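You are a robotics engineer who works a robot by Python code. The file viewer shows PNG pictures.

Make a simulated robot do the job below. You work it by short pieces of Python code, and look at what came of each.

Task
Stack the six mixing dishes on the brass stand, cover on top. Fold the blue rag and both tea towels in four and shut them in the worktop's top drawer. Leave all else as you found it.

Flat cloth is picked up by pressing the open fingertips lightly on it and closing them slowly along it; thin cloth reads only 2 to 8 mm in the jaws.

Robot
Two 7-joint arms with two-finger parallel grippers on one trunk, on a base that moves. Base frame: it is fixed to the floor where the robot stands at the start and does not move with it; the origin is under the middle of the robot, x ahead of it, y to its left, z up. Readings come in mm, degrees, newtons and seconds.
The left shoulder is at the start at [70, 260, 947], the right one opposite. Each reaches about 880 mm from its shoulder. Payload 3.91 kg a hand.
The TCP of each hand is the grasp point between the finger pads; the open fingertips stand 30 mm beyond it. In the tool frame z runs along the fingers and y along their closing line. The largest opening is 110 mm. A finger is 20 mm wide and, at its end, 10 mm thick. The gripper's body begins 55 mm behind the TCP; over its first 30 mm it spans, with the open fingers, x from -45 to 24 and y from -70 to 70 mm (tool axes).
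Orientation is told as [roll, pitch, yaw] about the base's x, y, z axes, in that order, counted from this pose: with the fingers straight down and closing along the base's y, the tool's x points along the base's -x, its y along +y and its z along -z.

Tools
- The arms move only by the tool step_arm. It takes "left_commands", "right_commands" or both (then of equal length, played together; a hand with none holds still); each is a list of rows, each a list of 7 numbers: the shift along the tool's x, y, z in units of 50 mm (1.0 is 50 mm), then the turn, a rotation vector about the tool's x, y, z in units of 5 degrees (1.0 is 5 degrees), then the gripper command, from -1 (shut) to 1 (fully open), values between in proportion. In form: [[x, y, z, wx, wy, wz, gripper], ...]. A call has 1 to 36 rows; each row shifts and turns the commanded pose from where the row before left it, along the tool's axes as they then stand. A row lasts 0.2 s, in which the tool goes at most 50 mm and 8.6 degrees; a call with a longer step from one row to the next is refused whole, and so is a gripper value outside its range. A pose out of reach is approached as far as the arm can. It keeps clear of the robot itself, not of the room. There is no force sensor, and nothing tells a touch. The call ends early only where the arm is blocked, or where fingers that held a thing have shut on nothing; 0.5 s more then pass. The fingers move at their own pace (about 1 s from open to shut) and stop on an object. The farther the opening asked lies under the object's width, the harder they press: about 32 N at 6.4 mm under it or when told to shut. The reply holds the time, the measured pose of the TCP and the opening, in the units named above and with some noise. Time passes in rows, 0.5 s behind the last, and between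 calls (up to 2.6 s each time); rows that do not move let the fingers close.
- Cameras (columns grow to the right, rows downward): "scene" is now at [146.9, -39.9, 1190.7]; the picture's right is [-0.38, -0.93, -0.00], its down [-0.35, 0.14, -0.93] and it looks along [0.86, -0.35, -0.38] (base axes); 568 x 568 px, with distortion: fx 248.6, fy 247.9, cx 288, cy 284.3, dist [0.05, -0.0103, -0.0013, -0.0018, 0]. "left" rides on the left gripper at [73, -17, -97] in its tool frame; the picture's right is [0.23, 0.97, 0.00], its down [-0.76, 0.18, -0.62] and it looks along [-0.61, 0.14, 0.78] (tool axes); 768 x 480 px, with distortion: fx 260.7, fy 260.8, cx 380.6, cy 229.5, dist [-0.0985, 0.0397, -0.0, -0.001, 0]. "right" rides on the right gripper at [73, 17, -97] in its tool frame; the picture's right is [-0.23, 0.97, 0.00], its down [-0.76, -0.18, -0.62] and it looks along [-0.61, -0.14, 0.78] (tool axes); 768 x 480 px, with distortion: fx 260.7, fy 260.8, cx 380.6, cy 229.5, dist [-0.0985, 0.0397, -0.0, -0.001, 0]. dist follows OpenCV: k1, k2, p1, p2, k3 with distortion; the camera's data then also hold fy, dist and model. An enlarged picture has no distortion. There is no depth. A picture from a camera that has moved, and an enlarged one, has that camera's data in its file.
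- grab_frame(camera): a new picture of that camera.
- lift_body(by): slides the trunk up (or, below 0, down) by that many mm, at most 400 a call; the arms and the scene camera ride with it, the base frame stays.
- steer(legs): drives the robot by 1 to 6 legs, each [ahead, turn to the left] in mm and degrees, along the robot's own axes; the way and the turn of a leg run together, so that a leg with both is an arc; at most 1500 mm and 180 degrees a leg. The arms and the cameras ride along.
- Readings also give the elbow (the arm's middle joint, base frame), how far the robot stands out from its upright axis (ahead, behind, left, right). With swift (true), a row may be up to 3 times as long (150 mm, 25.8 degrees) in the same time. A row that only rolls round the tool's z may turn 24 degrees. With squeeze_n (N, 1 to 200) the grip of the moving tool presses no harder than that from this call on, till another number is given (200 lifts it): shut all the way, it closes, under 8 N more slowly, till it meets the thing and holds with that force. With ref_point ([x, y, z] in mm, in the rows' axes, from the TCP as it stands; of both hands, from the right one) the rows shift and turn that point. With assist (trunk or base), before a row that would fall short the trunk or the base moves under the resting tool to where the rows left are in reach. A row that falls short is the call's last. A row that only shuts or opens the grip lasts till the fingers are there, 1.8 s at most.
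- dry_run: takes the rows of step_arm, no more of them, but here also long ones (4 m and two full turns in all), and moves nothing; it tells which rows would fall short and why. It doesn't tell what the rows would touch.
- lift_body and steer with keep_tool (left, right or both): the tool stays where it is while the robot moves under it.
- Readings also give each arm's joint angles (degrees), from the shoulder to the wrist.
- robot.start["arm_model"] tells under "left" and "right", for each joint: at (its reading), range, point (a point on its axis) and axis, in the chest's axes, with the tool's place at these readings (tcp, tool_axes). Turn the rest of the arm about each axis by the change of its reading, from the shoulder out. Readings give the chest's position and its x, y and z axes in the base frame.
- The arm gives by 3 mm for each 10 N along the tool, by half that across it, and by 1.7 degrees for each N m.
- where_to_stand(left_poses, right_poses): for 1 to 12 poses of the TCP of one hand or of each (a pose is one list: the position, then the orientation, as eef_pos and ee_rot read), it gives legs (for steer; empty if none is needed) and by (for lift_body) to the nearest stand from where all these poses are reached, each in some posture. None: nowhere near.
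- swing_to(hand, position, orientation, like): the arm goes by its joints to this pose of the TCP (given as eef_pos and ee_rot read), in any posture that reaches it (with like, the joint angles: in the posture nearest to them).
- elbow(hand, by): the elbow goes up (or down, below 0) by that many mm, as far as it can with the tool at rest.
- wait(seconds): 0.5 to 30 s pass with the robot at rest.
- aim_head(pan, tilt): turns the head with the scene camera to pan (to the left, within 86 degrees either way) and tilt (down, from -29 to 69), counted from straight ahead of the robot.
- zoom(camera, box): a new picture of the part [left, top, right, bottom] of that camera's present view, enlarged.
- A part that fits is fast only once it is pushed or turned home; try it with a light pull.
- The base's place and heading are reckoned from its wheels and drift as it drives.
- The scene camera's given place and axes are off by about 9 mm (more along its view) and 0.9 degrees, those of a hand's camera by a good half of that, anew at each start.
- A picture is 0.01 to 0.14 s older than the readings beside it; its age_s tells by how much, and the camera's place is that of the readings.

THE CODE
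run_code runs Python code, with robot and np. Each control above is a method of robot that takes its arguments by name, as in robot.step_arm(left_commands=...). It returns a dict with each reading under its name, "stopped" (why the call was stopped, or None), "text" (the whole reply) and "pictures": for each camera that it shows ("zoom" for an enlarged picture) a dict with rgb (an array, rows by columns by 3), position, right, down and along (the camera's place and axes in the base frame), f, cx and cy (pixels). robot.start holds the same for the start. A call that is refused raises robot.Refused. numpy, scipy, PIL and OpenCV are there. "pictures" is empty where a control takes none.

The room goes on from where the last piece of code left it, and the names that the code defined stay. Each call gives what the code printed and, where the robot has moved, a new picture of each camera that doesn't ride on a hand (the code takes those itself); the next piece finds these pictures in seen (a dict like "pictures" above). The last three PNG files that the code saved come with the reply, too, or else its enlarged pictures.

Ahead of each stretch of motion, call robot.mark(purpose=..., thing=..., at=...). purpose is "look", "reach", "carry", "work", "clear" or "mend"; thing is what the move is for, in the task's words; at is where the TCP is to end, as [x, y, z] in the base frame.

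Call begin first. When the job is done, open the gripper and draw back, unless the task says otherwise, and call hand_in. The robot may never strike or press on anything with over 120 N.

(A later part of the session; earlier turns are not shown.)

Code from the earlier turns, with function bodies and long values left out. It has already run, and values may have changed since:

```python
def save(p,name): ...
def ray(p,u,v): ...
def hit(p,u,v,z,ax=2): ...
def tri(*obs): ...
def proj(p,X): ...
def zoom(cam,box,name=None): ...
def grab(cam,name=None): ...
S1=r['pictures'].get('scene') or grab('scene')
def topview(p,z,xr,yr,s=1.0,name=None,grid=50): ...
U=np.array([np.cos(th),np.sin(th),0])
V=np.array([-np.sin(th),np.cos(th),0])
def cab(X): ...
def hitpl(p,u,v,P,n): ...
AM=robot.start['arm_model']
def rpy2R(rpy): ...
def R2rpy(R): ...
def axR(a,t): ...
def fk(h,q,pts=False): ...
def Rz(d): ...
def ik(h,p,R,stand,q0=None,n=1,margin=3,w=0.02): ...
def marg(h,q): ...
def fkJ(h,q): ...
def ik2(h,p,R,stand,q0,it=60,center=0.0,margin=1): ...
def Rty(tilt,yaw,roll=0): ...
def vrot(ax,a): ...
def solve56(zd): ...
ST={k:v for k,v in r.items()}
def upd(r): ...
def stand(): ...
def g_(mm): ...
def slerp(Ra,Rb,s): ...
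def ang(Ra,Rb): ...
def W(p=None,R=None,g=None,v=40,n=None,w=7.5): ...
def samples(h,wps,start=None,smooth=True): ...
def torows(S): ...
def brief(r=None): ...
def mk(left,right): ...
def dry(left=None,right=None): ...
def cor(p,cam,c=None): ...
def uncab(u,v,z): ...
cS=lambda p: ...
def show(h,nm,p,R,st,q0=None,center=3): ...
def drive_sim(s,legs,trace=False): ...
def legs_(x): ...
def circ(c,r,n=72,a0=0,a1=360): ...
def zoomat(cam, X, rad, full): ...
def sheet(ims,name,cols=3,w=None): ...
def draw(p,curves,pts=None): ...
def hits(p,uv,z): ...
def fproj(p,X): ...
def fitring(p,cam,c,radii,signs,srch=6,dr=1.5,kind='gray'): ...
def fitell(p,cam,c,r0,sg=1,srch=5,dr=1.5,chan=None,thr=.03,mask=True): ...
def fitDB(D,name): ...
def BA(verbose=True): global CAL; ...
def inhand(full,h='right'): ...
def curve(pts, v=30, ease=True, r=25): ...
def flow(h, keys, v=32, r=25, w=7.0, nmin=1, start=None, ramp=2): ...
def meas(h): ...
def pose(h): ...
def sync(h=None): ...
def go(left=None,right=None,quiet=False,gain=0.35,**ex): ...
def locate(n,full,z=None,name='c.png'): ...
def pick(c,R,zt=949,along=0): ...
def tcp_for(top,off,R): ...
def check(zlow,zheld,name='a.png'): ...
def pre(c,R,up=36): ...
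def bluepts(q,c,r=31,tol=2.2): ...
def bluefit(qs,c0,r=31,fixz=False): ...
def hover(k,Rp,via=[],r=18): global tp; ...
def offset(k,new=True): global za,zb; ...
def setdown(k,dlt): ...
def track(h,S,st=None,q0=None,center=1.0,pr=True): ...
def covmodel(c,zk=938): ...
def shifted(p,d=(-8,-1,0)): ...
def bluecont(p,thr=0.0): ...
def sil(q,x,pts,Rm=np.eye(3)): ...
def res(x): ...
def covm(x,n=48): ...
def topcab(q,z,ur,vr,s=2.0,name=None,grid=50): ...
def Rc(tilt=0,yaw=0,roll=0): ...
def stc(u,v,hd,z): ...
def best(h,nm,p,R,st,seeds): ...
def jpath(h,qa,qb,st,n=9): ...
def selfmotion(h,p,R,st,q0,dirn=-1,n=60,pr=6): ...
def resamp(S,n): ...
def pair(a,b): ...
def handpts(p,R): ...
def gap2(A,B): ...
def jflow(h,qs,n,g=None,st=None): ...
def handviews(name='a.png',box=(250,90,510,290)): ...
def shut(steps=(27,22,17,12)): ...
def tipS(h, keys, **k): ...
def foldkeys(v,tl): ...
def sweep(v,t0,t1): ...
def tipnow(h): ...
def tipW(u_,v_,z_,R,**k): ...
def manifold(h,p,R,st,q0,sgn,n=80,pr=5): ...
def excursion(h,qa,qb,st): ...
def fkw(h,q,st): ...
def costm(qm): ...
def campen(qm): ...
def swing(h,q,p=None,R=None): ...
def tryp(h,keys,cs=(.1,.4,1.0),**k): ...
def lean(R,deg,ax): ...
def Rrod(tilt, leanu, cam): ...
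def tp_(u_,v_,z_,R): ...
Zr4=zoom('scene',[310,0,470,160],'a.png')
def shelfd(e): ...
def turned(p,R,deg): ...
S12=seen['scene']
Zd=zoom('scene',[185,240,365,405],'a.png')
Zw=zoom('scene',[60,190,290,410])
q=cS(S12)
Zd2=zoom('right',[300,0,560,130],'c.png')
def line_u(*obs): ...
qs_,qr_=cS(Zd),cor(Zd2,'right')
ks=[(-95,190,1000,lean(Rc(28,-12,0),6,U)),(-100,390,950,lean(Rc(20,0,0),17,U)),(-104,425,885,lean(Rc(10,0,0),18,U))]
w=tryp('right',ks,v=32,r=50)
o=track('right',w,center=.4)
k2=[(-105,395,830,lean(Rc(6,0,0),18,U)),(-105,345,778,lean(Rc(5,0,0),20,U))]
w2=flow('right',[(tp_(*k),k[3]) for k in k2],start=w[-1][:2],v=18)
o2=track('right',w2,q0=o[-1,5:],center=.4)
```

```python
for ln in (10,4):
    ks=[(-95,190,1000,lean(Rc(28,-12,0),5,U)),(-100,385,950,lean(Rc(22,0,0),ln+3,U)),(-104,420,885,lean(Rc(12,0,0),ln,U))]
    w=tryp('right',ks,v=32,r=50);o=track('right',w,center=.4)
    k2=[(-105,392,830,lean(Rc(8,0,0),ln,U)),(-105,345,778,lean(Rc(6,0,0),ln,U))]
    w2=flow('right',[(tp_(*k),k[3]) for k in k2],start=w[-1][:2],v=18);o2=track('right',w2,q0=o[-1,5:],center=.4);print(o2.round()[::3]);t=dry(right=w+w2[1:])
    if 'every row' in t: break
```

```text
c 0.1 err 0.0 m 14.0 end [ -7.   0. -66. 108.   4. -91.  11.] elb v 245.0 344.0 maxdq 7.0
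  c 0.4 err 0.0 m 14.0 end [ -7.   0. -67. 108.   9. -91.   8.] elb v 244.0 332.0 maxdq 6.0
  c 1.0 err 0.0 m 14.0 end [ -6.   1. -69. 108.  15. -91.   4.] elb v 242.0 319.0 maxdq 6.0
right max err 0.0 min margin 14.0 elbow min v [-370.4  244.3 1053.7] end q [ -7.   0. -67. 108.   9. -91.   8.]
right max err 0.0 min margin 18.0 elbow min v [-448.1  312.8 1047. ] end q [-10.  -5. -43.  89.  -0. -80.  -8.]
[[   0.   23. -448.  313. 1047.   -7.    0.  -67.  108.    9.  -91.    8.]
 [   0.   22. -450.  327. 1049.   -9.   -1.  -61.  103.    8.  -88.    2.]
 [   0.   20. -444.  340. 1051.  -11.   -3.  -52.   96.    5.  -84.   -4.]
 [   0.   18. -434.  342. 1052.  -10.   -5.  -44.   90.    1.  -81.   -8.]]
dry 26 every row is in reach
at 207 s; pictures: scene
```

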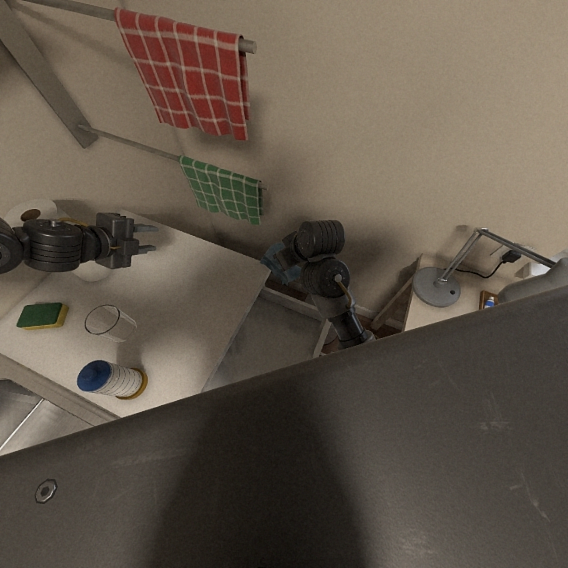

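```python
go(right=w);R17=grab('right','a.png');Zd=zoom('scene',[170,290,340,440],'b.png')
```

```text
right err [-0.2 -0.9 -0.8] ang 0.37 | [615.8, -346.8, 913.1] [9.9, -12.0, 4.0] gap 4.2 q [-7.1, 0.3, -65.3, 108.1, 2.0, -90.7, 12.7] elb [-450.  314. 1047.]
at 211 s; pictures: scene, a.png, b.png
```

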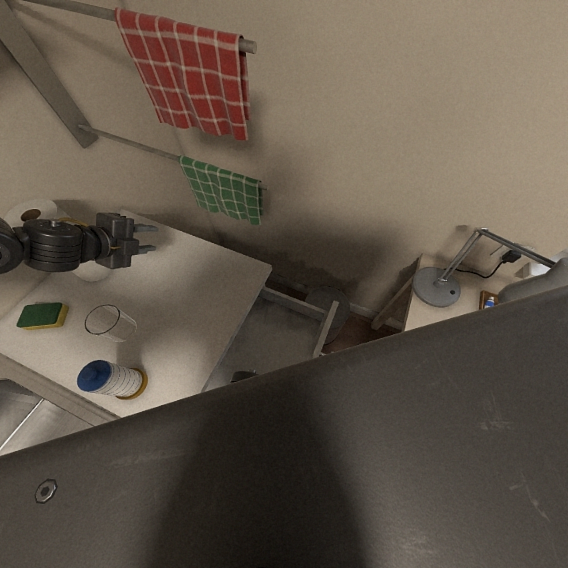

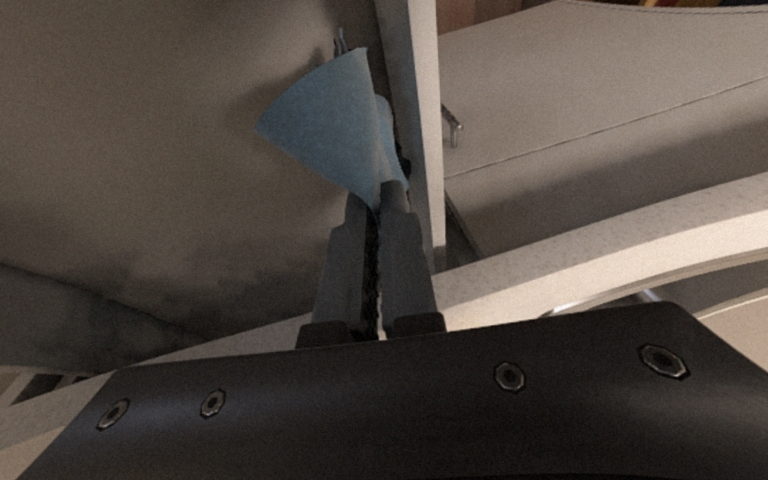

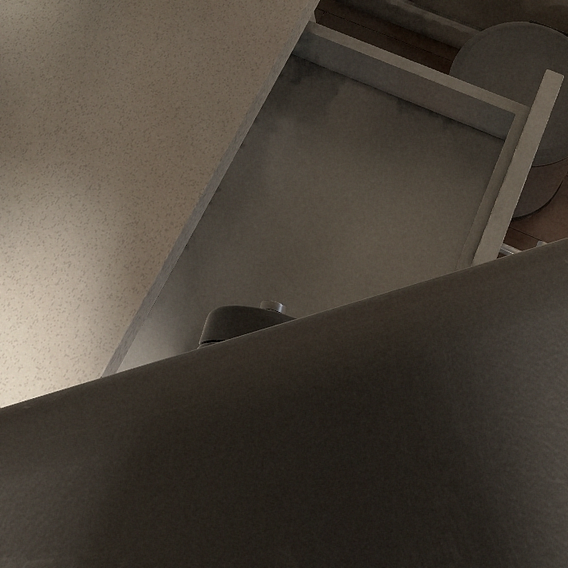

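```python
Rd=lean(Rc(7,0,0),10,U)
go(right=tipS('right',[(-105,408,858,lean(Rc(9,0,0),10,U)),(-105,372,815,Rd)],v=14,ramp=1))
R17=grab('right','a.png')
```

```text
right err [-1.  -1.  -0.8] ang 0.2 | [621.6, -394.5, 843.5] [10.1, -6.8, 4.6] gap 4.2 q [-10.3, -3.3, -49.6, 95.9, -2.1, -85.0, 0.7] elb [-443.  336. 1051.]
at 213 s; pictures: scene, a.png
```

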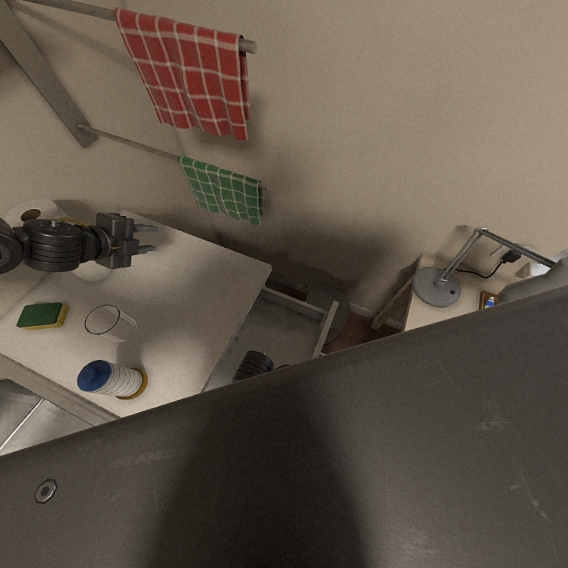

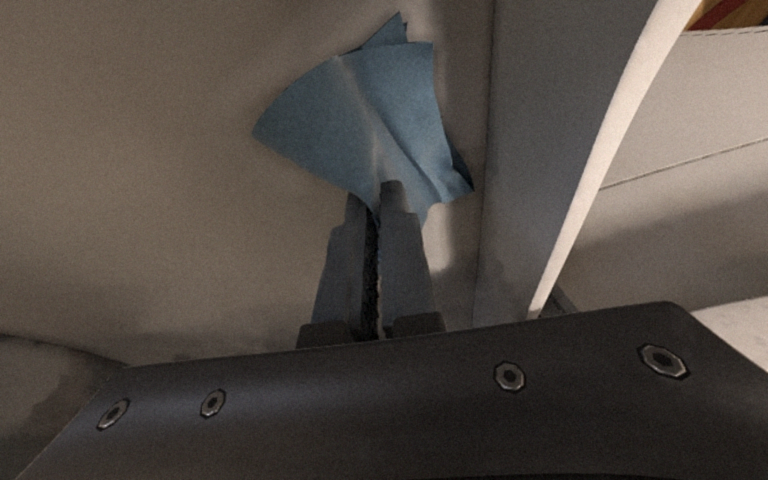

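```python
Rprev=R17
go(right=tipS('right',[(-105,352,790,Rd),(-105,344,772,Rd)],v=12,ramp=1),gain=0);print(tipnow('right'))
R17=grab('right','a.png')
```

```text
right err [0.7 0.7 3. ] ang 0.25 | [626.2, -420.7, 804.3] [10.2, -7.1, 4.7] gap 4.2 q [-9.8, -4.7, -42.5, 88.2, -5.4, -78.4, -3.4] elb [-435.  335. 1051.]
[-104.1  344.7  775. ]
at 215 s; pictures: scene, a.png
```

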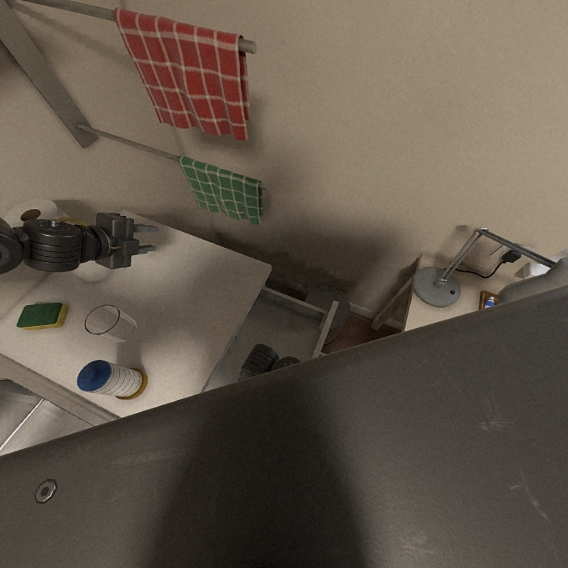

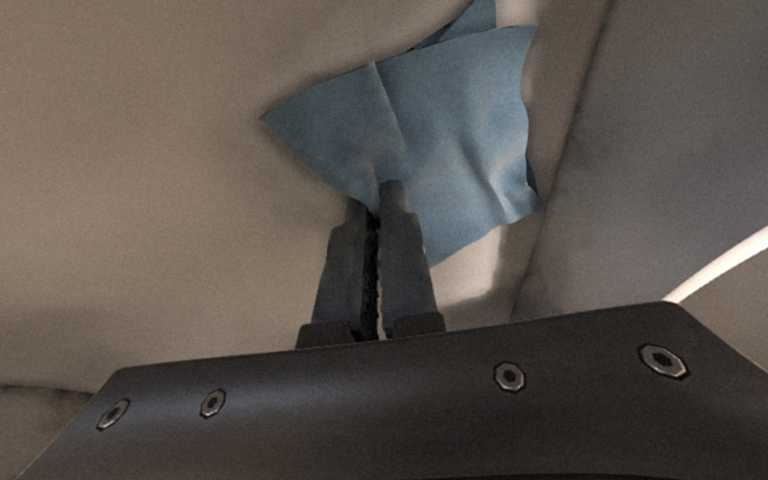

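```python
ZF=770
robot.mark(purpose='clear',thing='folded blue rag',at=[float(x) for x in uncab(-105,300,900)])
go(right=[tipW(-105,343,779,Rd,n=1),W(g=g_(30),n=1)],gain=0)
R17=grab('right','a.png')
```

```text
right err [-0.1 -0.4 -0.1] ang 0.25 | [625.5, -422.8, 808.2] [10.2, -7.1, 4.7] gap 30.1 q [-10.1, -4.6, -42.1, 89.3, -5.6, -79.2, -3.6] elb [-437.  337. 1051.]
at 216 s; pictures: scene, a.png
```

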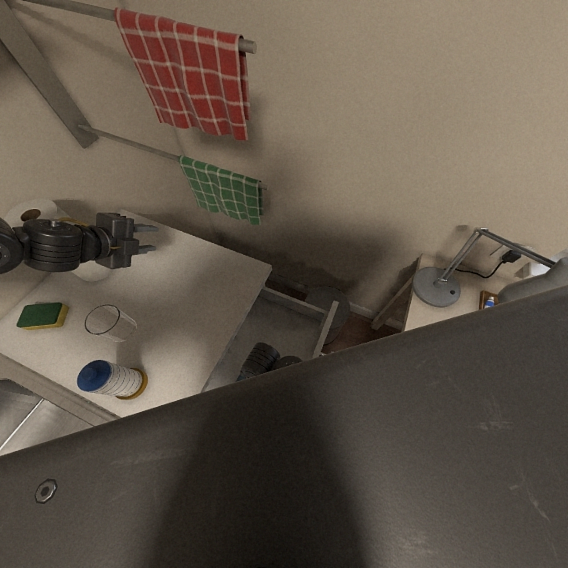

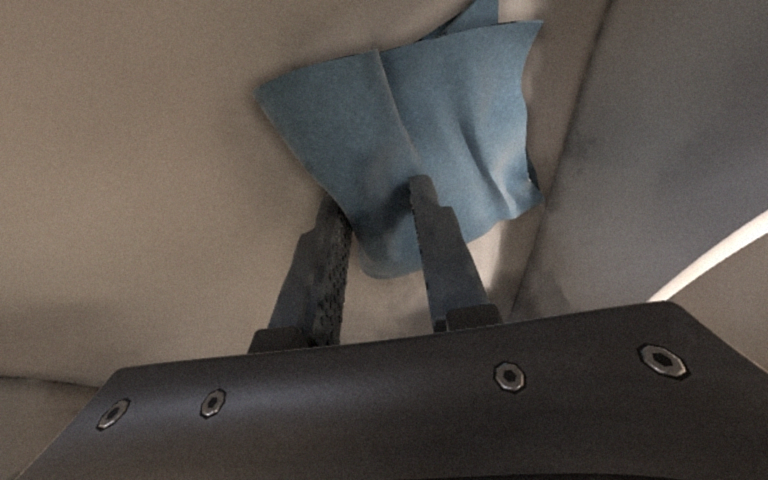

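```python
go(right=tipS('right',[(-105,322,786,Rd),(-112,322,830,Rd),(-120,325,885,lean(Rc(10,0,0),6,U))],v=22,r=10,ramp=1))
R17=grab('right','a.png');topcab(cor(R17,'right'),775,(-230,0),(260,490),3,'b.png',grid=20);
```

```text
right err [ 0.1 -0.6  0.1] ang 0.29 | [610.9, -440.5, 914.5] [6.0, -9.8, 5.2] gap 30.1 q [-10.5, 0.4, -47.0, 112.8, -7.3, -96.0, 2.8] elb [-464.  320. 1048.]
at 218 s; pictures: scene, a.png, b.png
```

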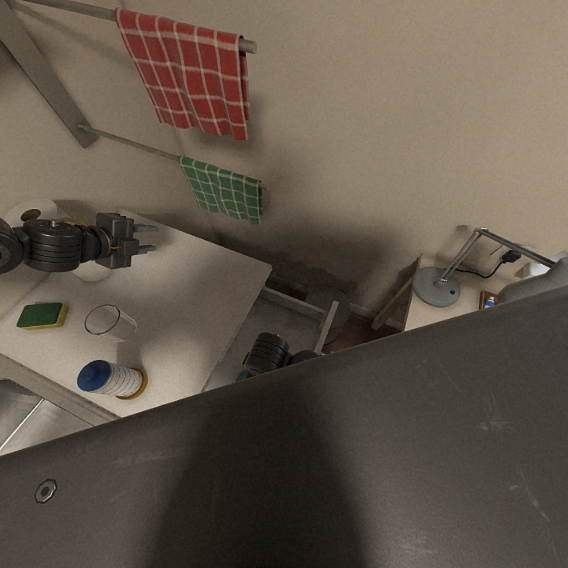

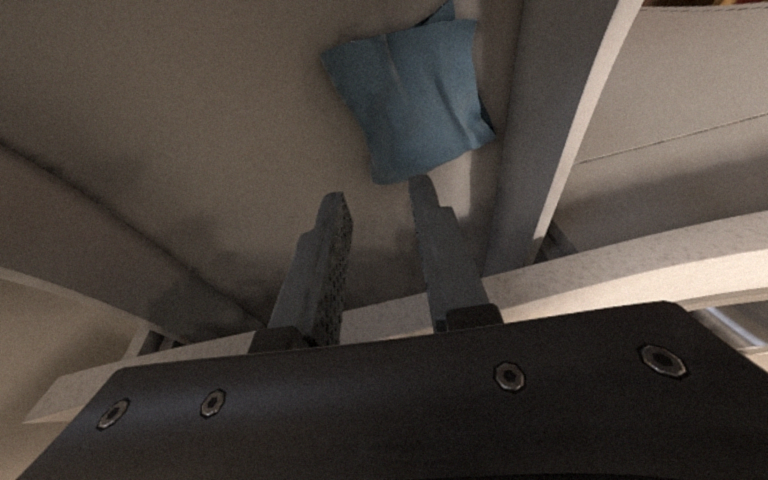

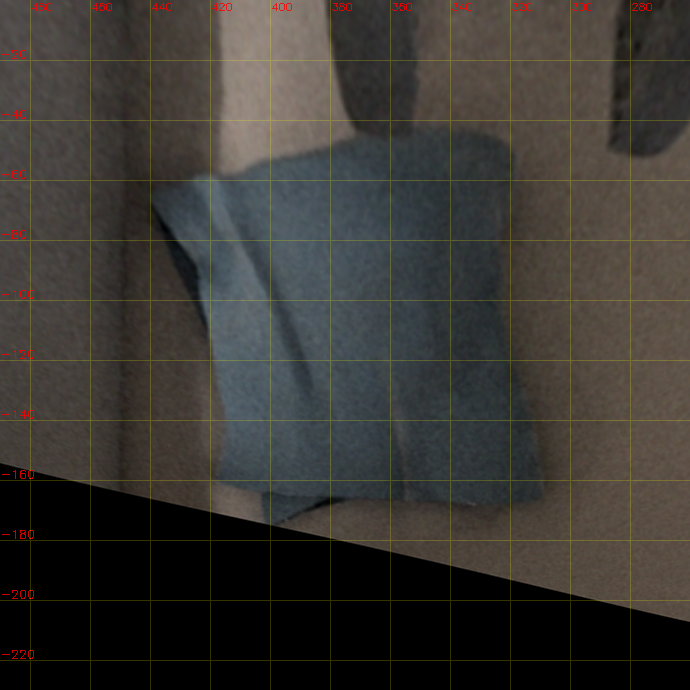

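```python
zoom('right',[300,0,520,190],'a.png');Rag1=R17
Zg5=zoom('scene',[165,135,285,235]);Zr5=zoom('scene',[105,0,265,150]);sheet([Zg5['rgb'],Zr5['rgb']],'b.png',2)
L8=grab('left');Zlg=zoom('left',[440,70,720,260],'c.png')
```

```text
at 218 s; pictures: a.png, b.png, c.png
```

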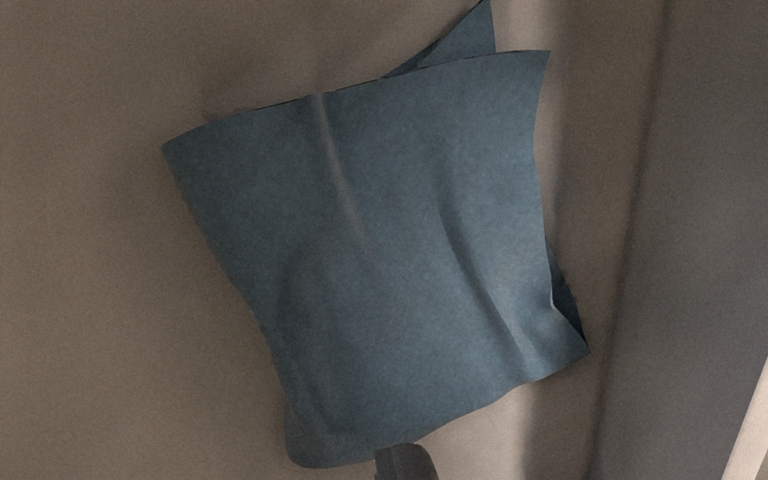

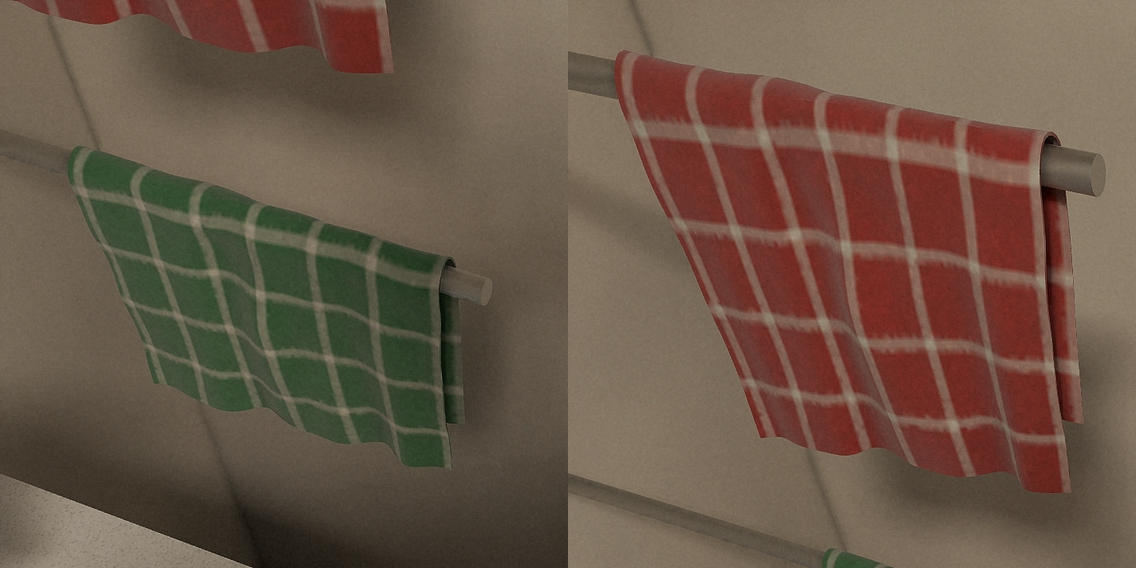

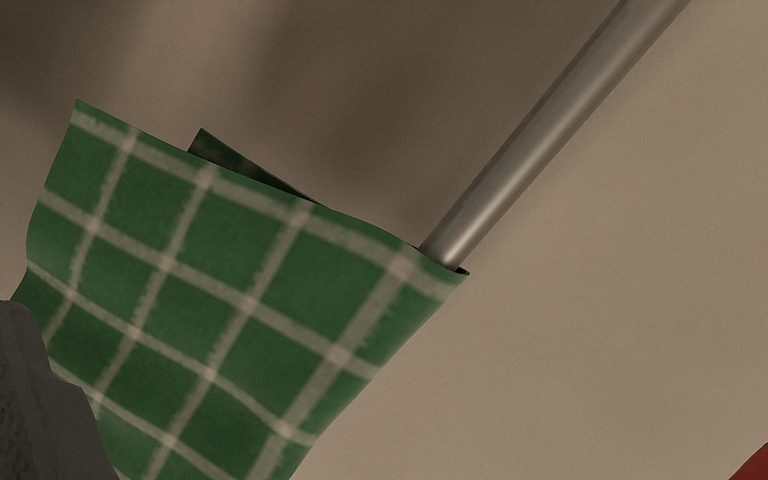

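```python
qs_,ql_=cS(Zg5),cor(Zlg,'left')
print('g front far corner',cab(tri((qs_,154,383),(ql_,76,99))[0]))
print('g top far',cab(tri((qs_,80,146),(ql_,469,272))[0]))
x,e=line_u((qs_,5,141),(qs_,60,157),(ql_,657,0),(ql_,445,255));print('g rod far part',x,e)
GROD=x
for nm,uv in dict(end=(486,292),topnear=(449,257),frontc=(451,468),backc=(465,424)).items():
    print(nm,[cab(hitpl(qs_,*uv,uncab(0,v_,0),V)) for v_ in((x[0],) if nm in('end','topnear') else (x[0]+9,) if nm=='frontc' else (x[0]-12,))])
print('g back far',cab(hitpl(ql_,202,128,uncab(262,0,0),U)),cab(hitpl(ql_,76,99,uncab(266,0,0),U)))
print('rod dia',np.linalg.norm(hitpl(ql_,625,0,uncab(0,x[0],0),V)-hitpl(ql_,668,26,uncab(0,x[0],0),V)))
qr_=cS(Zr5);q4=cS(Zr4)
for nm,a,b in [('red end',(531,175),(524,213)),('red top near',(483,131),(492,160)),('red top far',(57,51),(100,2)),('front near',(502,492),(319,513)),('back near',(515,423),(370,451)),('front far',(194,438),(41,378))]:
    X=tri((qr_,*a),(q4,*b));print(nm,cab(X[0]),X[1],cab(hitpl(qr_,*a,uncab(0,x[0],0),V)))
print(cab(qs_['position']))
```

```text
g front far corner [ 264.1  -53.3 1012.7]
g top far [ 260.3  -68.7 1176.8]
g rod far part [ -69.  1165.6] [-0.1  0.1 -0.7  0.7]
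end [array([  12.9,  -69. , 1161.3])]
topnear [array([  33.,  -69., 1177.])]
frontc [array([  44.6,  -60. , 1019.9])]
backc [array([  43. ,  -81. , 1039.4])]
g back far [ 262.  -127.5 1047. ] [ 266.   -37.8 1019.7]
rod dia 13.174644999320067
red end [  24.3  -90.3 1415.6] [0.2, 0.2] [  12.6  -69.  1423.9]
red top near [  52.4  -99.3 1424.4] [0.1, 0.1] [  34.3  -69.  1435.8]
red top far [ 315.6 -114.9 1419. ] [0.0, 0.0] [ 264.8  -69.  1436.1]
front near [  47.9  -63.8 1275.5] [0.3, 0.3] [  51.2  -69.  1271.4]
back near [  37.2  -70.3 1313.5] [0.3, 0.3] [  36.4  -69.  1314. ]
front far [ 297.6  -81.1 1241.6] [0.1, 0.1] [ 283.7  -69.  1251.1]
[-236.2  383.6 1604. ]
at 218 s; pictures: none, as the robot has not moved
```

```python
def seqS(keys,start,g=0,**k):
    p,R=start;S=flow('right',[(uncab(*k_[:3]),k_[3]) for k_ in keys],start=(p+30*R[:,2],R),**k)
    return [(p-30*R[:,2],R,g) for p,R,_ in S]
def rodkeys(u_,zr,tilt,ln,cam,depth=7,vr=-69):
    R=Rrod(tilt,ln,cam);d=np.array([0,-np.sin(np.radians(tilt)),-np.cos(np.radians(tilt))]);c=np.array([u_,vr,zr])
    return [(*(c+d*s),R) for s in(-45,depth,-25)]
def report(h,S,st,q0,nm=''):
    o=track(h,S,st=st,q0=q0,center=.4,pr=False);sd=min(shelfd(e) for e in o[:,2:5])
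    print(f'  {h[0]} {nm:7s} err{o[:,0].max():.0f} m{o[:,1].min():.0f} dq{np.abs(np.diff(o[:,5:],axis=0)).max():.0f} end',o[-1,5:].round().astype(int),'elb',o[-1,2:5].round().astype(int),'shelf',round(sd));return o[-1,5:]
for zc in(1300,):
  st=(*stand()[:3],zc);print(zc)
  for zr,tilt in((1164,52),(1424,68)):
    for h,u0,ln,cam,q0 in(('right',62,40,1,[100,10,-115,95,-65,-40,-60]),('right',62,40,-1,[100,10,-115,95,-65,-40,120]),('left',235,0,1,[85,25,-95,80,-30,-10,5])):
        k=rodkeys(u0,zr,tilt,ln,cam);print(h,zr,cam)
        q=show(h,'pre',tp_(*k[0]),k[0][3],st,q0,center=1)
        S=seqS(k[1:2],(tp_(*k[0]),k[0][3]),v=15);q=report(h,S,st,q,'grip')
        S=seqS([k[2],(u0-5,100,zr+25,Rrod(40,ln,cam))],S[-1][:2],v=30);q=report(h,S,st,q,'off')
        S=seqS([(u0-20,90,1150,Rrod(25,ln-5,cam)),(u0-25,55,1060,Rrod(20,ln-10,cam)),(u0-25,175,918,Rrod(42,ln-10,cam))],S[-1][:2],v=30);q=report(h,S,st,q,'lay')
```

```text
1300
right 1164 1
  r pre        e  0.0 [ 123    6 -121  117  -65  -43  -49] m19 elb cab[-249   12 1495]
  r grip    err0 m19 dq4 end [ 117   12 -122  113  -57  -47  -63] elb [-271  -28 1454] shelf 621
  r off     err0 m14 dq7 end [ 133   -9 -115  126  -68  -29  -20] elb [-204  107 1541] shelf 570
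  r lay     err34 m1 dq10 end [  89  -22 -126  106  -83  -48  -15] elb [-104  111 1273] shelf 502
right 1164 -1
  r pre        e  0.0 [ 123    6 -121  117  -65  -43  131] m19 elb cab[-249   11 1493]
  r grip    err0 m19 dq4 end [ 116   12 -121  113  -58  -47  117] elb [-271  -29 1452] shelf 621
  r off     err0 m12 dq7 end [ 132   -8 -114  126  -69  -29  160] elb [-204  105 1539] shelf 570
  r lay     err37 m1 dq8 end [  90  -22 -128  109  -83  -49  171] elb [-104  111 1279] shelf 500
left 1164 1
  l pre        e  0.0 [ 99  28 -90  85 -45  -9  16] m39 elb cab[ 288  427 1353]
  l grip    err0 m39 dq3 end [ 95  22 -91  74 -41  -8  12] elb [ 269  391 1334] shelf 173
  l off     err0 m23 dq5 end [106  40 -91 105 -61  -4  29] elb [ 312  508 1386] shelf 133
  l lay     err0 m19 dq7 end [  74   51 -103  106  -25  -12   -1] elb [ 325  579 1222] shelf 129
right 1424 1
  r pre        e  0.0 [ 148    7 -114  108  -66  -22  -67] m18 elb cab[-328   98 1616]
  r grip    err0 m18 dq2 end [ 143   11 -117  106  -62  -27  -74] elb [-335   59 1594] shelf 699
  r off     err0 m16 dq7 end [ 154    5 -101  103  -67    6  -51] elb [-340  133 1637] shelf 700
  r lay     err34 m1 dq10 end [  89  -22 -126  106  -83  -48  -15] elb [-104  111 1273] shelf 502
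right 1424 -1
  r pre        e  0.0 [ 148    7 -114  108  -67  -22  113] m17 elb cab[-328   97 1615]
  r grip    err0 m17 dq2 end [ 143   11 -116  106  -62  -27  105] elb [-335   57 1593] shelf 699
  r off     err0 m16 dq7 end [ 153    5 -101  103  -68    6  128] elb [-340  132 1637] shelf 700
  r lay     err37 m1 dq8 end [  90  -22 -128  109  -83  -49  171] elb [-104  111 1279] shelf 500
left 1424 1
  l pre        e  0.0 [116  29 -82  80 -48  -1  20] m36 elb cab[ 271  457 1453]
  l grip    err0 m36 dq2 end [113  22 -85  70 -44   0  17] elb [ 253  416 1445] shelf 110
  l off     err0 m11 dq7 end [136  27 -97  74 -73  27  21] elb [ 220  500 1552] shelf 111
  l lay     err0 m13 dq7 end [  80   50 -112  107  -19  -11    2] elb [ 328  569 1242] shelf 104
at 218 s; pictures: none, as the robot has not moved
```

```python
p=grab('scene','s.png')
brief()
```

```text
t217.5 stop=None chest[428.0, -290.8, 1424.4] base[423.8, -293.7, -44.5]
  left [994.2, -560.9, 1110.6] [45.1, -0.1, -173.9] gap 40.0 q[83.6, 48.0, -108.0, 107.9, -23.6, -21.3, 6.0] elb[1038.0, -160.0, 1384.0]
  right [610.9, -440.5, 914.5] [6.0, -9.8, 5.2] gap 30.1 q[-10.5, 0.4, -47.0, 112.8, -7.3, -96.0, 2.8] elb[274.0, -477.0, 1048.0]
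at 218 s; pictures: s.png
```

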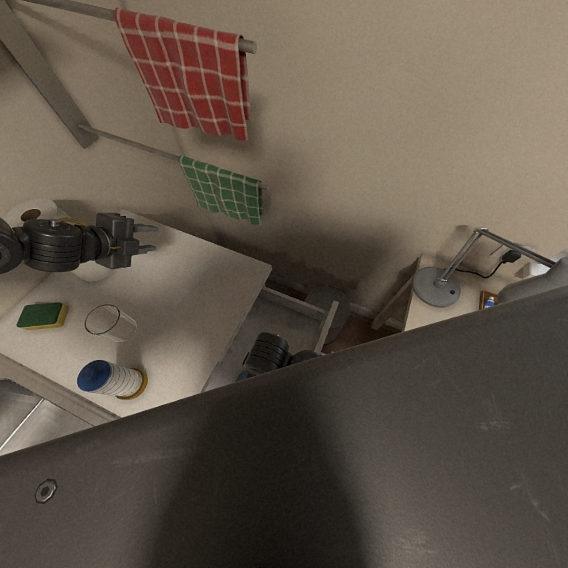

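```python
for h in ['left','right']: print(h,np.round(AM[h]['range']).tolist())
print(stand(), cab(np.array([*stand()[:2],0])))
print([k for k in ST])
print(ST.get('stands out') or [ (k,ST[k]) for k in ST if 'out' in k])
```

```text
left [[-66.0, 170.0], [-23.0, 147.0], [-147.0, 147.0], [2.0, 144.0], [-84.0, 84.0], [-115.0, 115.0], [-172.0, 172.0]]
right [[-66.0, 170.0], [-23.0, 147.0], [-147.0, 147.0], [2.0, 144.0], [-84.0, 84.0], [-115.0, 115.0], [-172.0, 172.0]]
(428.0, -290.8, np.float64(-44.64347592125354), 1424.4) [-291.4  489.3    0. ]
['stopped', 'text', 'clock', 'left_eef_pos', 'left_ee_rot', 'left_finger_gap', 'left_joint angles', 'left_elbow', 'right_eef_pos', 'right_ee_rot', 'right_finger_gap', 'right_joint angles', 'right_elbow', 'trunk travel left (down, up)', 'robot x, y, heading', 'stands out', 'chest position', 'chest axes', 'head pan, tilt', 'pictures', "left joints allow a turn about the tool's z of", "right joints allow a turn about the tool's z of", 'right hand out of reach, approached as far as the arm can']
[630.0, 280.0, 600.0, 330.0]
at 218 s; pictures: none, as the robot has not moved
```

```python
import itertools,time
sx,sy,shd,sz=stand()
def yawR(R,deg): return Rz(deg)@R
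def towel_keys(u_,zr,tilt,ln,cam,tl,yw=0,vend=185,uc=148):
    ks=rodkeys(u_,zr,tilt,ln,cam)
    Rl=yawR(Rrod(tl,ln,cam),yw);c,s=np.cos(np.radians(yw)),np.sin(np.radians(yw))
    def P(dv,z): # dv along the lay direction, from the end
        return (uc+(u_-uc)*c-dv*s, vend+(u_-uc)*s+dv*c, z)
    return ks,[(u_,0,zr+35,Rrod((tilt+tl)/2,ln,cam)),(*P(-125,1075),Rl),(*P(-40,950),Rl),(*P(0,918),Rl)]
def simarm(h,ks,lay,st,seeds):
    out=[]
    p0=tp_(*ks[0]);R0=ks[0][3]
    for q0 in seeds:
        e,q,P=ik2(h,p0,R0,st,q0,center=3,it=50)
        if e>2 or any(np.abs(q-x[2]).max()<12 for x in out): continue
        S=seqS(ks[1:2],(p0,R0),v=20);S+=seqS(ks[2:]+lay,S[-1][:2],v=35)[1:]
        o=track(h,S,st=st,q0=q,center=.4,pr=False)
        out.append((o[:,0].max(),o[:,1].min(),q,o[-1,5:],np.abs(np.diff(o[:,5:],axis=0)).max(),o))
    return out
seedsR=[[123,6,-121,117,-65,-43,-49],[47,6,-109,96,9,-90,45],[123,6,-121,117,-65,-43,130],[47,6,-109,96,9,-90,-135],[20,0,-50,110,-60,-80,0],[90,40,-90,100,-40,-60,0]]
t0=time.time();res=[]
for zc,ln,cam,tl,yw in itertools.product((1300,1400),(25,40),(1,-1),(15,30),(0,20)):
    st=(sx,sy,shd,zc)
    ks,lay=towel_keys(62,1164,52,ln,cam,tl,yw)
    for e,m,q,qe,dq,o in simarm('right',ks,lay,st,seedsR):
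        res.append((zc,ln,cam,tl,yw,e,m,q,qe,dq))
        if e<3: print(zc,ln,cam,tl,yw,'e%.0f m%.0f dq%.0f'%(e,m,dq),q.round().astype(int),qe.round().astype(int))
    if time.time()-t0>100: print('time');break
print(time.time()-t0,len(res))
```

```text
1300 25 1 15 0 e0 m10 dq6 [ 128   -6 -124  108  -71  -23  -41] [  93  -13 -119  104  -63  -33  -27]
1300 25 1 15 20 e0 m13 dq7 [ 128   -6 -124  108  -71  -23  -41] [  92   -1 -119  105  -47  -31  -65]
1300 25 1 30 20 e0 m13 dq8 [ 128   -6 -124  108  -71  -23  -41] [  91   -9 -122  107  -60  -46  -53]
1300 25 -1 15 0 e0 m10 dq6 [ 127   -5 -122  107  -73  -24  139] [  92  -13 -118  104  -65  -34  152]
1300 25 -1 15 20 e0 m12 dq7 [ 127   -5 -122  107  -73  -24  139] [  91   -1 -118  105  -48  -31  115]
1300 25 -1 30 20 e0 m12 dq8 [ 127   -5 -122  107  -73  -24  139] [  90   -9 -121  107  -60  -47  126]
1300 40 1 15 0 e0 m19 dq6 [ 124    5 -121  117  -64  -42  -49] [  85   -4 -117  112  -56  -56  -38]
1300 40 1 15 0 e0 m1 dq6 [  60   14  -63  118   39 -102  139] [ 22   1 -69 112  48 -84 149]
1300 40 1 15 20 e0 m20 dq9 [ 124    5 -121  117  -64  -42  -49] [  81   13 -114  110  -27  -41  -91]
1300 40 1 30 0 e0 m1 dq7 [ 124    5 -121  117  -64  -42  -49] [  88  -22 -127  108  -79  -57  -10]
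1300 40 1 30 0 e0 m1 dq13 [  60   14  -63  118   39 -102  139] [  59   -1 -121  108   77  -93  171]
1300 40 1 30 20 e0 m20 dq12 [ 124    5 -121  117  -64  -42  -49] [  80    9 -118  113  -24  -59  -99]
1300 40 1 30 20 e1 m1 dq78 [  60   14  -63  118   39 -102  139] [  4  -9 -32 113  -7 -73 136]
1300 40 -1 15 0 e0 m19 dq6 [ 123    6 -121  117  -65  -43  131] [  84   -4 -116  112  -57  -57  141]
1300 40 -1 15 0 e0 m2 dq6 [  52   10  -50  119   18 -101  -34] [ 22   3 -66 113  32 -84 -18]
1300 40 -1 15 0 e0 m2 dq6 [  58   13  -60  119   34 -101  -39] [ 22   2 -68 113  40 -84 -25]
1300 40 -1 15 0 e0 m3 dq7 [  44    1  -31  119  -15 -101  -23] [ 21   4 -63 114  17 -84  -6]
1300 40 -1 15 20 e0 m19 dq9 [ 123    6 -121  117  -65  -43  131] [  80   13 -113  110  -28  -41   88]
1300 40 -1 30 0 e0 m1 dq7 [ 123    6 -121  117  -65  -43  131] [  85  -19 -124  107  -83  -59  168]
1300 40 -1 30 0 e0 m6 dq10 [  52   10  -50  119   18 -101  -34] [ 50   8 -99 112  16 -90  28]
1300 40 -1 30 0 e0 m6 dq10 [  58   13  -60  119   34 -101  -39] [  52    7 -104  112   28  -90   21]
1300 40 -1 30 0 e0 m6 dq12 [  44    1  -31  119  -15 -101  -23] [ 47   8 -91 112  -7 -90  42]
1300 40 -1 30 20 e0 m19 dq12 [ 123    6 -121  117  -65  -43  131] [  79   10 -117  113  -24  -59   80]
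1300 40 -1 30 20 e1 m1 dq76 [  52   10  -50  119   18 -101  -34] [  4  -8 -32 113  -8 -73 -42]
1300 40 -1 30 20 e1 m1 dq77 [  58   13  -60  119   34 -101  -39] [  4  -8 -32 113  -8 -73 -42]
1300 40 -1 30 20 e1 m1 dq75 [  44    1  -31  119  -15 -101  -23] [  4  -8 -32 113  -8 -73 -42]
1400 25 1 15 0 e0 m9 dq5 [ 111   -7 -124  104  -79  -37  -37] [  76  -10 -120   92  -57  -43  -45]
1400 25 1 15 0 e0 m1 dq11 [  69   13  -90  108   48 -108  155] [ 19  -5 -66  93  46 -83 148]
1400 25 1 15 20 e0 m9 dq9 [ 111   -7 -124  104  -79  -37  -37] [  77    0 -120   93  -39  -36  -81]
1400 25 1 15 20 e0 m1 dq12 [  69   13  -90  108   48 -108  155] [  7 -17 -34  94  33 -79 106]
1400 25 1 30 0 e0 m4 dq7 [ 111   -7 -124  104  -79  -37  -37] [  69  -19 -119   84  -77  -55  -36]
1400 25 1 30 0 e0 m2 dq7 [  69   13  -90  108   48 -108  155] [  37   -4 -100   87   64  -88  159]
1400 25 1 30 0 e0 m1 dq11 [  44    2  -40  108  -41 -107 -166] [  38   -1  -80   91  -41  -89 -116]
1400 25 1 30 20 e0 m9 dq11 [ 111   -7 -124  104  -79  -37  -37] [  74   -5 -123   95  -44  -54  -77]
1400 25 1 30 20 e0 m4 dq14 [  69   13  -90  108   48 -108  155] [  9  -7 -53  95  42 -67 112]
1400 25 1 30 20 e0 m1 dq13 [  44    2  -40  108  -41 -107 -166] [  41    9  -81   96  -28  -72 -143]
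1400 25 -1 15 0 e0 m8 dq5 [ 110   -6 -122  104  -81  -38  143] [  75  -10 -119   92  -58  -44  134]
1400 25 -1 15 0 e0 m3 dq9 [  54   12  -64  110    3 -105   -5] [ 21  -1 -64  96  20 -84  -8]
1400 25 -1 15 0 e0 m2 dq8 [  63   14  -81  109   32 -106  -18] [ 20  -3 -66  94  35 -84 -22]
1400 25 -1 15 0 e0 m3 dq9 [  48    7  -49  109  -25 -106    6] [ 21   0 -62  96   4 -84   6]
1400 25 -1 15 20 e0 m8 dq9 [ 110   -6 -122  104  -81  -38  143] [  76    1 -119   93  -39  -36   98]
1400 25 -1 15 20 e0 m4 dq10 [  54   12  -64  110    3 -105   -5] [  8 -13 -34  95  14 -80 -55]
1400 25 -1 15 20 e0 m3 dq11 [  63   14  -81  109   32 -106  -18] [  7 -15 -34  94  26 -79 -67]
1400 25 -1 15 20 e0 m2 dq10 [  48    7  -49  109  -25 -106    6] [  9 -11 -33  95   2 -80 -42]
1400 25 -1 30 0 e0 m5 dq7 [ 110   -6 -122  104  -81  -38  143] [  69  -18 -119   84  -78  -55  143]
1400 25 -1 30 0 e0 m5 dq8 [  54   12  -64  110    3 -105   -5] [ 38   1 -92  93  12 -90  22]
1400 25 -1 30 0 e0 m4 dq7 [  63   14  -81  109   32 -106  -18] [ 38   0 -96  92  31 -90   8]
1400 25 -1 30 0 e0 m5 dq9 [  48    7  -49  109  -25 -106    6] [ 38   1 -87  93  -6 -90  37]
1400 25 -1 30 20 e0 m8 dq11 [ 110   -6 -122  104  -81  -38  143] [  74   -4 -122   95  -45  -55  102]
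1400 25 -1 30 20 e0 m7 dq10 [  54   12  -64  110    3 -105   -5] [ 21   4 -66  97  20 -73 -28]
1400 25 -1 30 20 e0 m6 dq12 [  63   14  -81  109   32 -106  -18] [ 14  -2 -59  96  35 -70 -51]
1400 25 -1 30 20 e0 m6 dq9 [  48    7  -49  109  -25 -106    6] [ 27   7 -71  97   4 -74  -7]
1400 40 1 15 0 e0 m17 dq9 [ 109    4 -123  114  -67  -56  -48] [  67    3 -119  100  -25  -61  -78]
1400 40 1 15 0 e0 m4 dq12 [ 56  18 -78 115  49 -89 143] [ -2 -12 -40 100  26 -61 132]
1400 40 1 15 20 e0 m17 dq13 [ 109    4 -123  114  -67  -56  -48] [  66   14 -115   98  -14  -39 -112]
1400 40 1 30 0 e0 m15 dq10 [ 109    4 -123  114  -67  -56  -48] [  68   -8 -123   96  -48  -73  -59]
1400 40 1 30 0 e0 m19 dq12 [ 56  18 -78 115  49 -89 143] [ 15   0 -75  95  55 -58 140]
1400 40 1 30 0 e0 m2 dq28 [  42    8  -35  114  -57  -89 -155] [  58    2 -115   98  -12  -78 -107]
1400 40 1 30 20 e0 m16 dq17 [ 109    4 -123  114  -67  -56  -48] [  66   10 -124   99    3  -54 -126]
1400 40 1 30 20 e0 m1 dq85 [ 56  18 -78 115  49 -89 143] [  4  -1 -38  99  -4 -54 141]
1400 40 1 30 20 e0 m1 dq28 [  42    8  -35  114  -57  -89 -155] [  42   17  -92   99    1  -54 -160]
1400 40 -1 15 0 e0 m15 dq10 [ 107    5 -121  114  -69  -57  131] [  66    4 -117  100  -25  -61   99]
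1400 40 -1 15 0 e0 m9 dq15 [ 47  18 -59 116   6 -88 -12] [  4  -4 -49 100  23 -63 -31]
1400 40 -1 15 0 e0 m6 dq10 [ 54  19 -74 115  39 -89 -32] [ -1 -11 -41 100  26 -61 -46]
1400 40 -1 15 0 e0 m5 dq20 [ 43  13 -44 116 -32 -88  11] [ 15   5 -63 101  14 -66  -4]
1400 40 -1 15 20 e0 m15 dq13 [ 107    5 -121  114  -69  -57  131] [  64   14 -112   97  -15  -39   67]
1400 40 -1 30 0 e0 m14 dq10 [ 107    5 -121  114  -69  -57  131] [  67   -7 -122   96  -46  -73  118]
1400 40 -1 30 0 e0 m21 dq13 [ 47  18 -59 116   6 -88 -12] [  45    6 -111   97   36  -76   19]
1400 40 -1 30 0 e0 m20 dq8 [ 54  19 -74 115  39 -89 -32] [ 27   4 -91  95  55 -66 -23]
1400 40 -1 30 0 e0 m19 dq19 [ 43  13 -44 116 -32 -88  11] [  54    4 -115   98    5  -78   55]
1400 40 -1 30 20 e0 m15 dq18 [ 107    5 -121  114  -69  -57  131] [  64   11 -122   99    3  -54   51]
1400 40 -1 30 20 e0 m1 dq41 [ 47  18 -59 116   6 -88 -12] [  7   2 -42  99  -4 -54 -33]
1400 40 -1 30 20 e0 m1 dq73 [ 54  19 -74 115  39 -89 -32] [  6   2 -42  99  -4 -54 -33]
1400 40 -1 30 20 e0 m2 dq19 [ 43  13 -44 116 -32 -88  11] [  7   3 -44  99  -4 -54 -31]
5.495289325714111 88
at 218 s; pictures: none, as the robot has not moved
```

```python
seedsL=[[99,28,-90,85,-45,-9,16],[83.6,48,-108,108,-24,-21,6],[60,30,-60,90,-20,-60,0],[40,10,-30,90,0,-70,0]]
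seedsR2=[[47,18,-59,116,6,-88,-12],[109,4,-123,114,-67,-56,132]]
for zc in (1350,1425):
  st=(sx,sy,shd,zc)
  for nm,zr,tilt in (('green',1164,52),('red',1424,68)):
    print('==',zc,nm)
    for ln in (0,15):
        ks,lay=towel_keys(235,zr,tilt,ln,1,30,0)
        for e,m,q,qe,dq,o in simarm('left',ks,lay,st,seedsL):
            print('  L ln',ln,'e%.0f m%.0f dq%.0f'%(e,m,dq),q.round().astype(int),qe.round().astype(int),'shelf',round(min(shelfd(x) for x in o[:,2:5])),o[0,2:5].round())
    for ln in (40,50):
        ks,lay=towel_keys(62,zr,tilt,ln,-1,30,0)
        for e,m,q,qe,dq,o in simarm('right',ks,lay,st,seedsR2):
            print('  R ln',ln,'e%.0f m%.0f dq%.0f'%(e,m,dq),q.round().astype(int),qe.round().astype(int),'J6min',o[:,10].min().round(),o[0,2:5].round())
```

```text
== 1350 green
  L ln 0 e0 m28 dq10 [ 93  28 -89  85 -42 -12  13] [  73   44 -101  101  -38  -22    6] shelf 140 [ 292.  428. 1366.]
  L ln 0 e0 m16 dq11 [ 81  26 -67  83 -55 -20   2] [ 64  45 -86 101 -46 -25   1] shelf 183 [ 286.  420. 1308.]
  L ln 0 e0 m9 dq11 [ 73  22 -50  81 -64 -27  -5] [ 60  45 -80 100 -49 -26  -1] shelf 211 [ 271.  408. 1268.]
  L ln 15 e0 m20 dq12 [ 95  24 -92  90 -49 -32  24] [  75   39 -107  107  -42  -44   18] shelf 143 [ 276.  402. 1380.]
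  L ln 15 e0 m9 dq14 [ 82  23 -69  89 -60 -41  12] [ 69  40 -97 107 -47 -46  14] shelf 185 [ 273.  398. 1310.]
  L ln 15 e0 m5 dq28 [ 61   8 -25  85 -76 -63 -14] [ 68  40 -95 107 -48 -46  13] shelf 199 [ 208.  364. 1195.]
  R ln 40 e0 m13 dq12 [ 47  12 -50 118   6 -94 -22] [  51    7 -108  106   21  -83   31] J6min -102.0 [-311.   13. 1107.]
  R ln 40 e0 m9 dq7 [ 116    4 -123  116  -66  -49  133] [  73  -12 -119  101  -75  -69  147] J6min -69.0 [-229.    1. 1503.]
  R ln 50 e0 m15 dq16 [ 31   2 -29 121   2 -83 -43] [ 22   7 -83 105  51 -58 -29] J6min -91.0 [-306.  101. 1041.]
  R ln 50 e0 m12 dq18 [ 101   22 -106  120  -55  -62   99] [  74   -3 -135  107    1  -79   86] J6min -79.0 [-308.  -77. 1410.]
== 1350 red
  L ln 0 e0 m20 dq8 [110  31 -82  86 -45  -6  20] [  77   44 -107  102  -35  -21    7] shelf 88 [ 286.  461. 1471.]
  L ln 0 e0 m11 dq8 [101  29 -64  83 -57 -13  12] [  73   44 -101  101  -38  -22    6] shelf 98 [ 289.  439. 1429.]
  L ln 15 e0 m15 dq8 [115  27 -87  91 -52 -24  32] [  81   37 -116  107  -38  -43   21] shelf 100 [ 266.  443. 1500.]
  L ln 15 e0 m9 dq8 [105  25 -69  89 -62 -30  25] [  79   37 -114  107  -39  -43   20] shelf 106 [ 274.  423. 1453.]
  L ln 15 e3 m1 dq8 [  68  -22    8   95   -3  -95 -110] [  10   -8    4  109   -1  -86 -129] shelf 338 [  64.  253. 1243.]
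  R ln 40 e42 m1 dq22 [  73    3  -43  115   11 -112  -43] [  52    7 -107  106   14  -83   38] J6min -114.0 [-213.  -14. 1263.]
  R ln 40 e0 m9 dq8 [ 146    4 -118  113  -66  -28  120] [  73  -13 -120  101  -75  -69  148] J6min -69.0 [-306.   96. 1656.]
  R ln 50 e25 m1 dq24 [  66    0  -36  119   20 -105  -60] [ 14   5 -74 105  47 -55 -37] J6min -114.0 [-210.    4. 1222.]
  R ln 50 e0 m12 dq8 [ 139   15 -111  117  -62  -38  108] [  76   -5 -135  107  -12  -78  100] J6min -78.0 [-342.   28. 1623.]
== 1425 green
  L ln 0 e0 m33 dq11 [ 84  28 -89  84 -35 -16   6] [  63   41 -100   91  -30  -22   -4] shelf 122 [ 291.  428. 1388.]
  L ln 0 e0 m20 dq12 [ 71  26 -64  82 -49 -23  -7] [ 52  41 -80  91 -39 -25 -12] shelf 177 [ 277.  428. 1323.]
  L ln 0 e0 m11 dq13 [ 62  21 -44  80 -58 -32 -17] [ 44  40 -67  90 -45 -28 -18] shelf 219 [ 252.  417. 1276.]
  L ln 15 e0 m24 dq15 [ 85  24 -91  89 -40 -37  14] [  63   38 -104   97  -29  -44    1] shelf 135 [ 278.  405. 1390.]
  L ln 15 e0 m11 dq19 [ 68  22 -63  88 -49 -46  -3] [ 50  39 -83  97 -34 -48 -10] shelf 206 [ 261.  411. 1306.]
  L ln 15 e0 m4 dq25 [ 55  14 -37  87 -54 -57 -23] [ 45  39 -75  97 -36 -49 -15] shelf 247 [ 215.  403. 1232.]
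  R ln 40 e0 m25 dq17 [ 49  21 -65 115   4 -85  -4] [  42    5 -110   92   37  -71   17] J6min -90.0 [-351.  -17. 1197.]
  R ln 40 e0 m13 dq12 [ 102    6 -120  112  -69  -60  128] [  65   -6 -126   93  -32  -73  106] J6min -73.0 [-220.  -26. 1492.]
  R ln 50 e0 m25 dq30 [ 41  23 -56 117   2 -71 -10] [ 23   9 -89  92  42 -49 -11] J6min -77.0 [-386.    1. 1165.]
  R ln 50 e0 m14 dq29 [  87   26 -109  116  -20  -69   63] [  54    2 -133   92   43  -66   37] J6min -69.0 [-335.  -91. 1396.]
== 1425 red
  L ln 0 e0 m23 dq9 [101  34 -82  92 -40 -13  16] [  66   41 -106   92  -27  -21   -2] shelf 65 [ 302.  465. 1495.]
  L ln 0 e0 m12 dq9 [ 90  30 -60  90 -53 -19   7] [ 61  41 -97  91 -32 -22  -6] shelf 78 [ 300.  443. 1439.]
  L ln 15 e0 m16 dq10 [105  29 -86  97 -48 -32  29] [  70   35 -115   97  -25  -43    8] shelf 80 [ 286.  441. 1519.]
  L ln 15 e0 m8 dq11 [ 93  27 -65  95 -58 -38  20] [  68   36 -111   97  -27  -43    6] shelf 88 [ 288.  423. 1460.]
  L ln 15 e0 m1 dq50 [ 66 -22  27  91 -83 -90 -49] [   7   -3    3   98  -15  -72 -113] shelf 320 [  69.  258. 1307.]
  R ln 40 e34 m1 dq15 [  67    9  -50  120    7 -107  -32] [  41    5 -108   92   39  -71   14] J6min -114.0 [-249.  -25. 1294.]
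  R ln 40 e0 m14 dq7 [ 140   -1 -123  118  -69  -37  132] [  67   -9 -128   92  -36  -71  114] J6min -71.0 [-261.   93. 1704.]
  R ln 50 e0 m3 dq9 [ 57   6 -40 123  14 -98 -50] [ -5  -6 -45  94  23 -36 -47] J6min -112.0 [-252.    3. 1240.]
  R ln 50 e0 m6 dq13 [ 133   11 -117  122  -63  -48  117] [  61   -2 -140   93   36  -70   53] J6min -70.0 [-303.   21. 1672.]
at 218 s; pictures: none, as the robot has not moved
```

```python
st=stand()
for tilt in (80,90):
    for ln in (40,50,60):
        ks,lay=towel_keys(62,1424,tilt,ln,-1,30,0)
        for e,m,q,qe,dq,o in simarm('right',ks,lay,st,seedsR2[:1]):
            print('red R tilt',tilt,'ln',ln,'e%.0f m%.0f dq%.0f'%(e,m,dq),q.round().astype(int),qe.round().astype(int),'J6min',o[:,10].min().round(),o[0,2:5].round())
    for ln in (0,15):
        ks,lay=towel_keys(235,1424,tilt,ln,1,30,0)
        for e,m,q,qe,dq,o in simarm('left',ks,lay,st,seedsL[:3]):
            print('   L ln',ln,'e%.0f m%.0f dq%.0f'%(e,m,dq),q.round().astype(int),qe.round().astype(int),'shelf',round(min(shelfd(x) for x in o[:,2:5])),o[0,2:5].round())
kR=rodkeys(62,1164,52,42,-1);kL=rodkeys(235,1164,52,0,1)
R0=pose('right')[1]
wR=tryp('right',[(-105,290,980,slerp(R0,kR[0][3],.2),g_(40)),(20,70,1185,slerp(R0,kR[0][3],.85)),kR[0]],v=40,r=60)
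wL=tryp('left',[(238,30,1190,kL[0][3]),kL[0]],v=30,r=50)
A,B=pair(wL,wR);print(len(A),gap2(A,B));dry(A,B)
```

```text
red R tilt 80 ln 40 e9 m1 dq13 [  75   17  -66  122   -1 -103  -16] [  41    5 -108   92   39  -71   14] J6min -114.0 [-282.  -60. 1338.]
red R tilt 80 ln 50 e0 m7 dq9 [ 65  18 -56 125   3 -91 -30] [ -2  -3 -51  94  26 -37 -43] J6min -108.0 [-304.  -51. 1282.]
red R tilt 80 ln 60 e58 m1 dq112 [ 39 -14 -19 126  15 -82 -94] [-11  -9 -29  93  -1 -24 -48] J6min -103.0 [-212.  137. 1158.]
   L ln 0 e0 m26 dq11 [ 91  38 -78  98 -24 -20   6] [  65   41 -102   92  -29  -21   -3] shelf 66 [ 316.  485. 1435.]
   L ln 0 e0 m14 dq12 [ 77  33 -54  97 -38 -24  -3] [ 58  42 -91  91 -34 -23  -8] shelf 78 [ 305.  465. 1370.]
   L ln 15 e0 m16 dq16 [ 93  33 -80 103 -29 -43  14] [  67   36 -110   97  -27  -43    5] shelf 79 [ 306.  459. 1448.]
   L ln 15 e0 m7 dq18 [ 77  29 -55 103 -40 -48   1] [  65   37 -106   97  -28  -44    3] shelf 85 [ 293.  439. 1366.]
red R tilt 90 ln 40 e0 m1 dq14 [  85   20  -83  123  -10 -101    3] [  37    5 -104   92   43  -69    5] J6min -114.0 [-296.  -77. 1400.]
red R tilt 90 ln 50 e0 m10 dq27 [ 85  27 -82 126 -12 -88   5] [  8   4 -66  93  34 -41 -30] J6min -105.0 [-335.  -91. 1400.]
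red R tilt 90 ln 60 e0 m6 dq48 [ 77  32 -76 127   1 -73 -14] [  34   12 -109   90   47  -41    6] J6min -73.0 [-372.  -95. 1357.]
   L ln 0 e0 m30 dq12 [ 82  39 -76 100  -7 -22  -5] [  64   41 -101   92  -30  -21   -4] shelf 64 [ 317.  493. 1386.]
   L ln 0 e0 m21 dq12 [ 72  35 -59 100 -17 -23 -12] [ 58  42 -91  91 -34 -23  -8] shelf 75 [ 305.  484. 1338.]
   L ln 15 e0 m17 dq20 [ 83  35 -80 106  -4 -46  -5] [  65   37 -106   97  -28  -44    3] shelf 78 [ 309.  469. 1390.]
   L ln 15 e0 m10 dq20 [ 72  32 -63 105 -10 -47 -15] [  62   38 -102   97  -29  -45    1] shelf 87 [ 296.  462. 1336.]
  c 0.1 err 0.0 m 2.0 end [ 49.  21. -58. 115. -24. -82.  18.] elb v -19.0 320.0 maxdq 7.0
  c 0.4 err 0.0 m 2.0 end [ 49.  21. -59. 115. -20. -82.  14.] elb v -19.0 320.0 maxdq 7.0
  c 1.0 err 0.0 m 2.0 end [ 48.  21. -60. 115. -14. -82.  10.] elb v -18.0 319.0 maxdq 7.0
  c 0.1 err 0.0 m 36.0 end [  90.   28. -101.   84.  -29.  -13.   12.] elb v 424.0 556.0 maxdq 5.0
  c 0.4 err 0.0 m 36.0 end [ 89.  28. -98.  84. -30. -14.  11.] elb v 425.0 557.0 maxdq 5.0
  c 1.0 err 0.0 m 36.0 end [ 87.  28. -94.  84. -33. -14.   9.] elb v 427.0 557.0 maxdq 5.0
17 144.381446904119
dry 16 right hand would fall short: row 3, 4, 5, 6, 7, 8 (row 3: the arm would meet the robot's body; short by 8.0 mm and 1.0 degrees; another posture of the arm reaches the last pose; with assist the robot looks for a place from which the rows are in reach)
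at 218 s; pictures: scene
```

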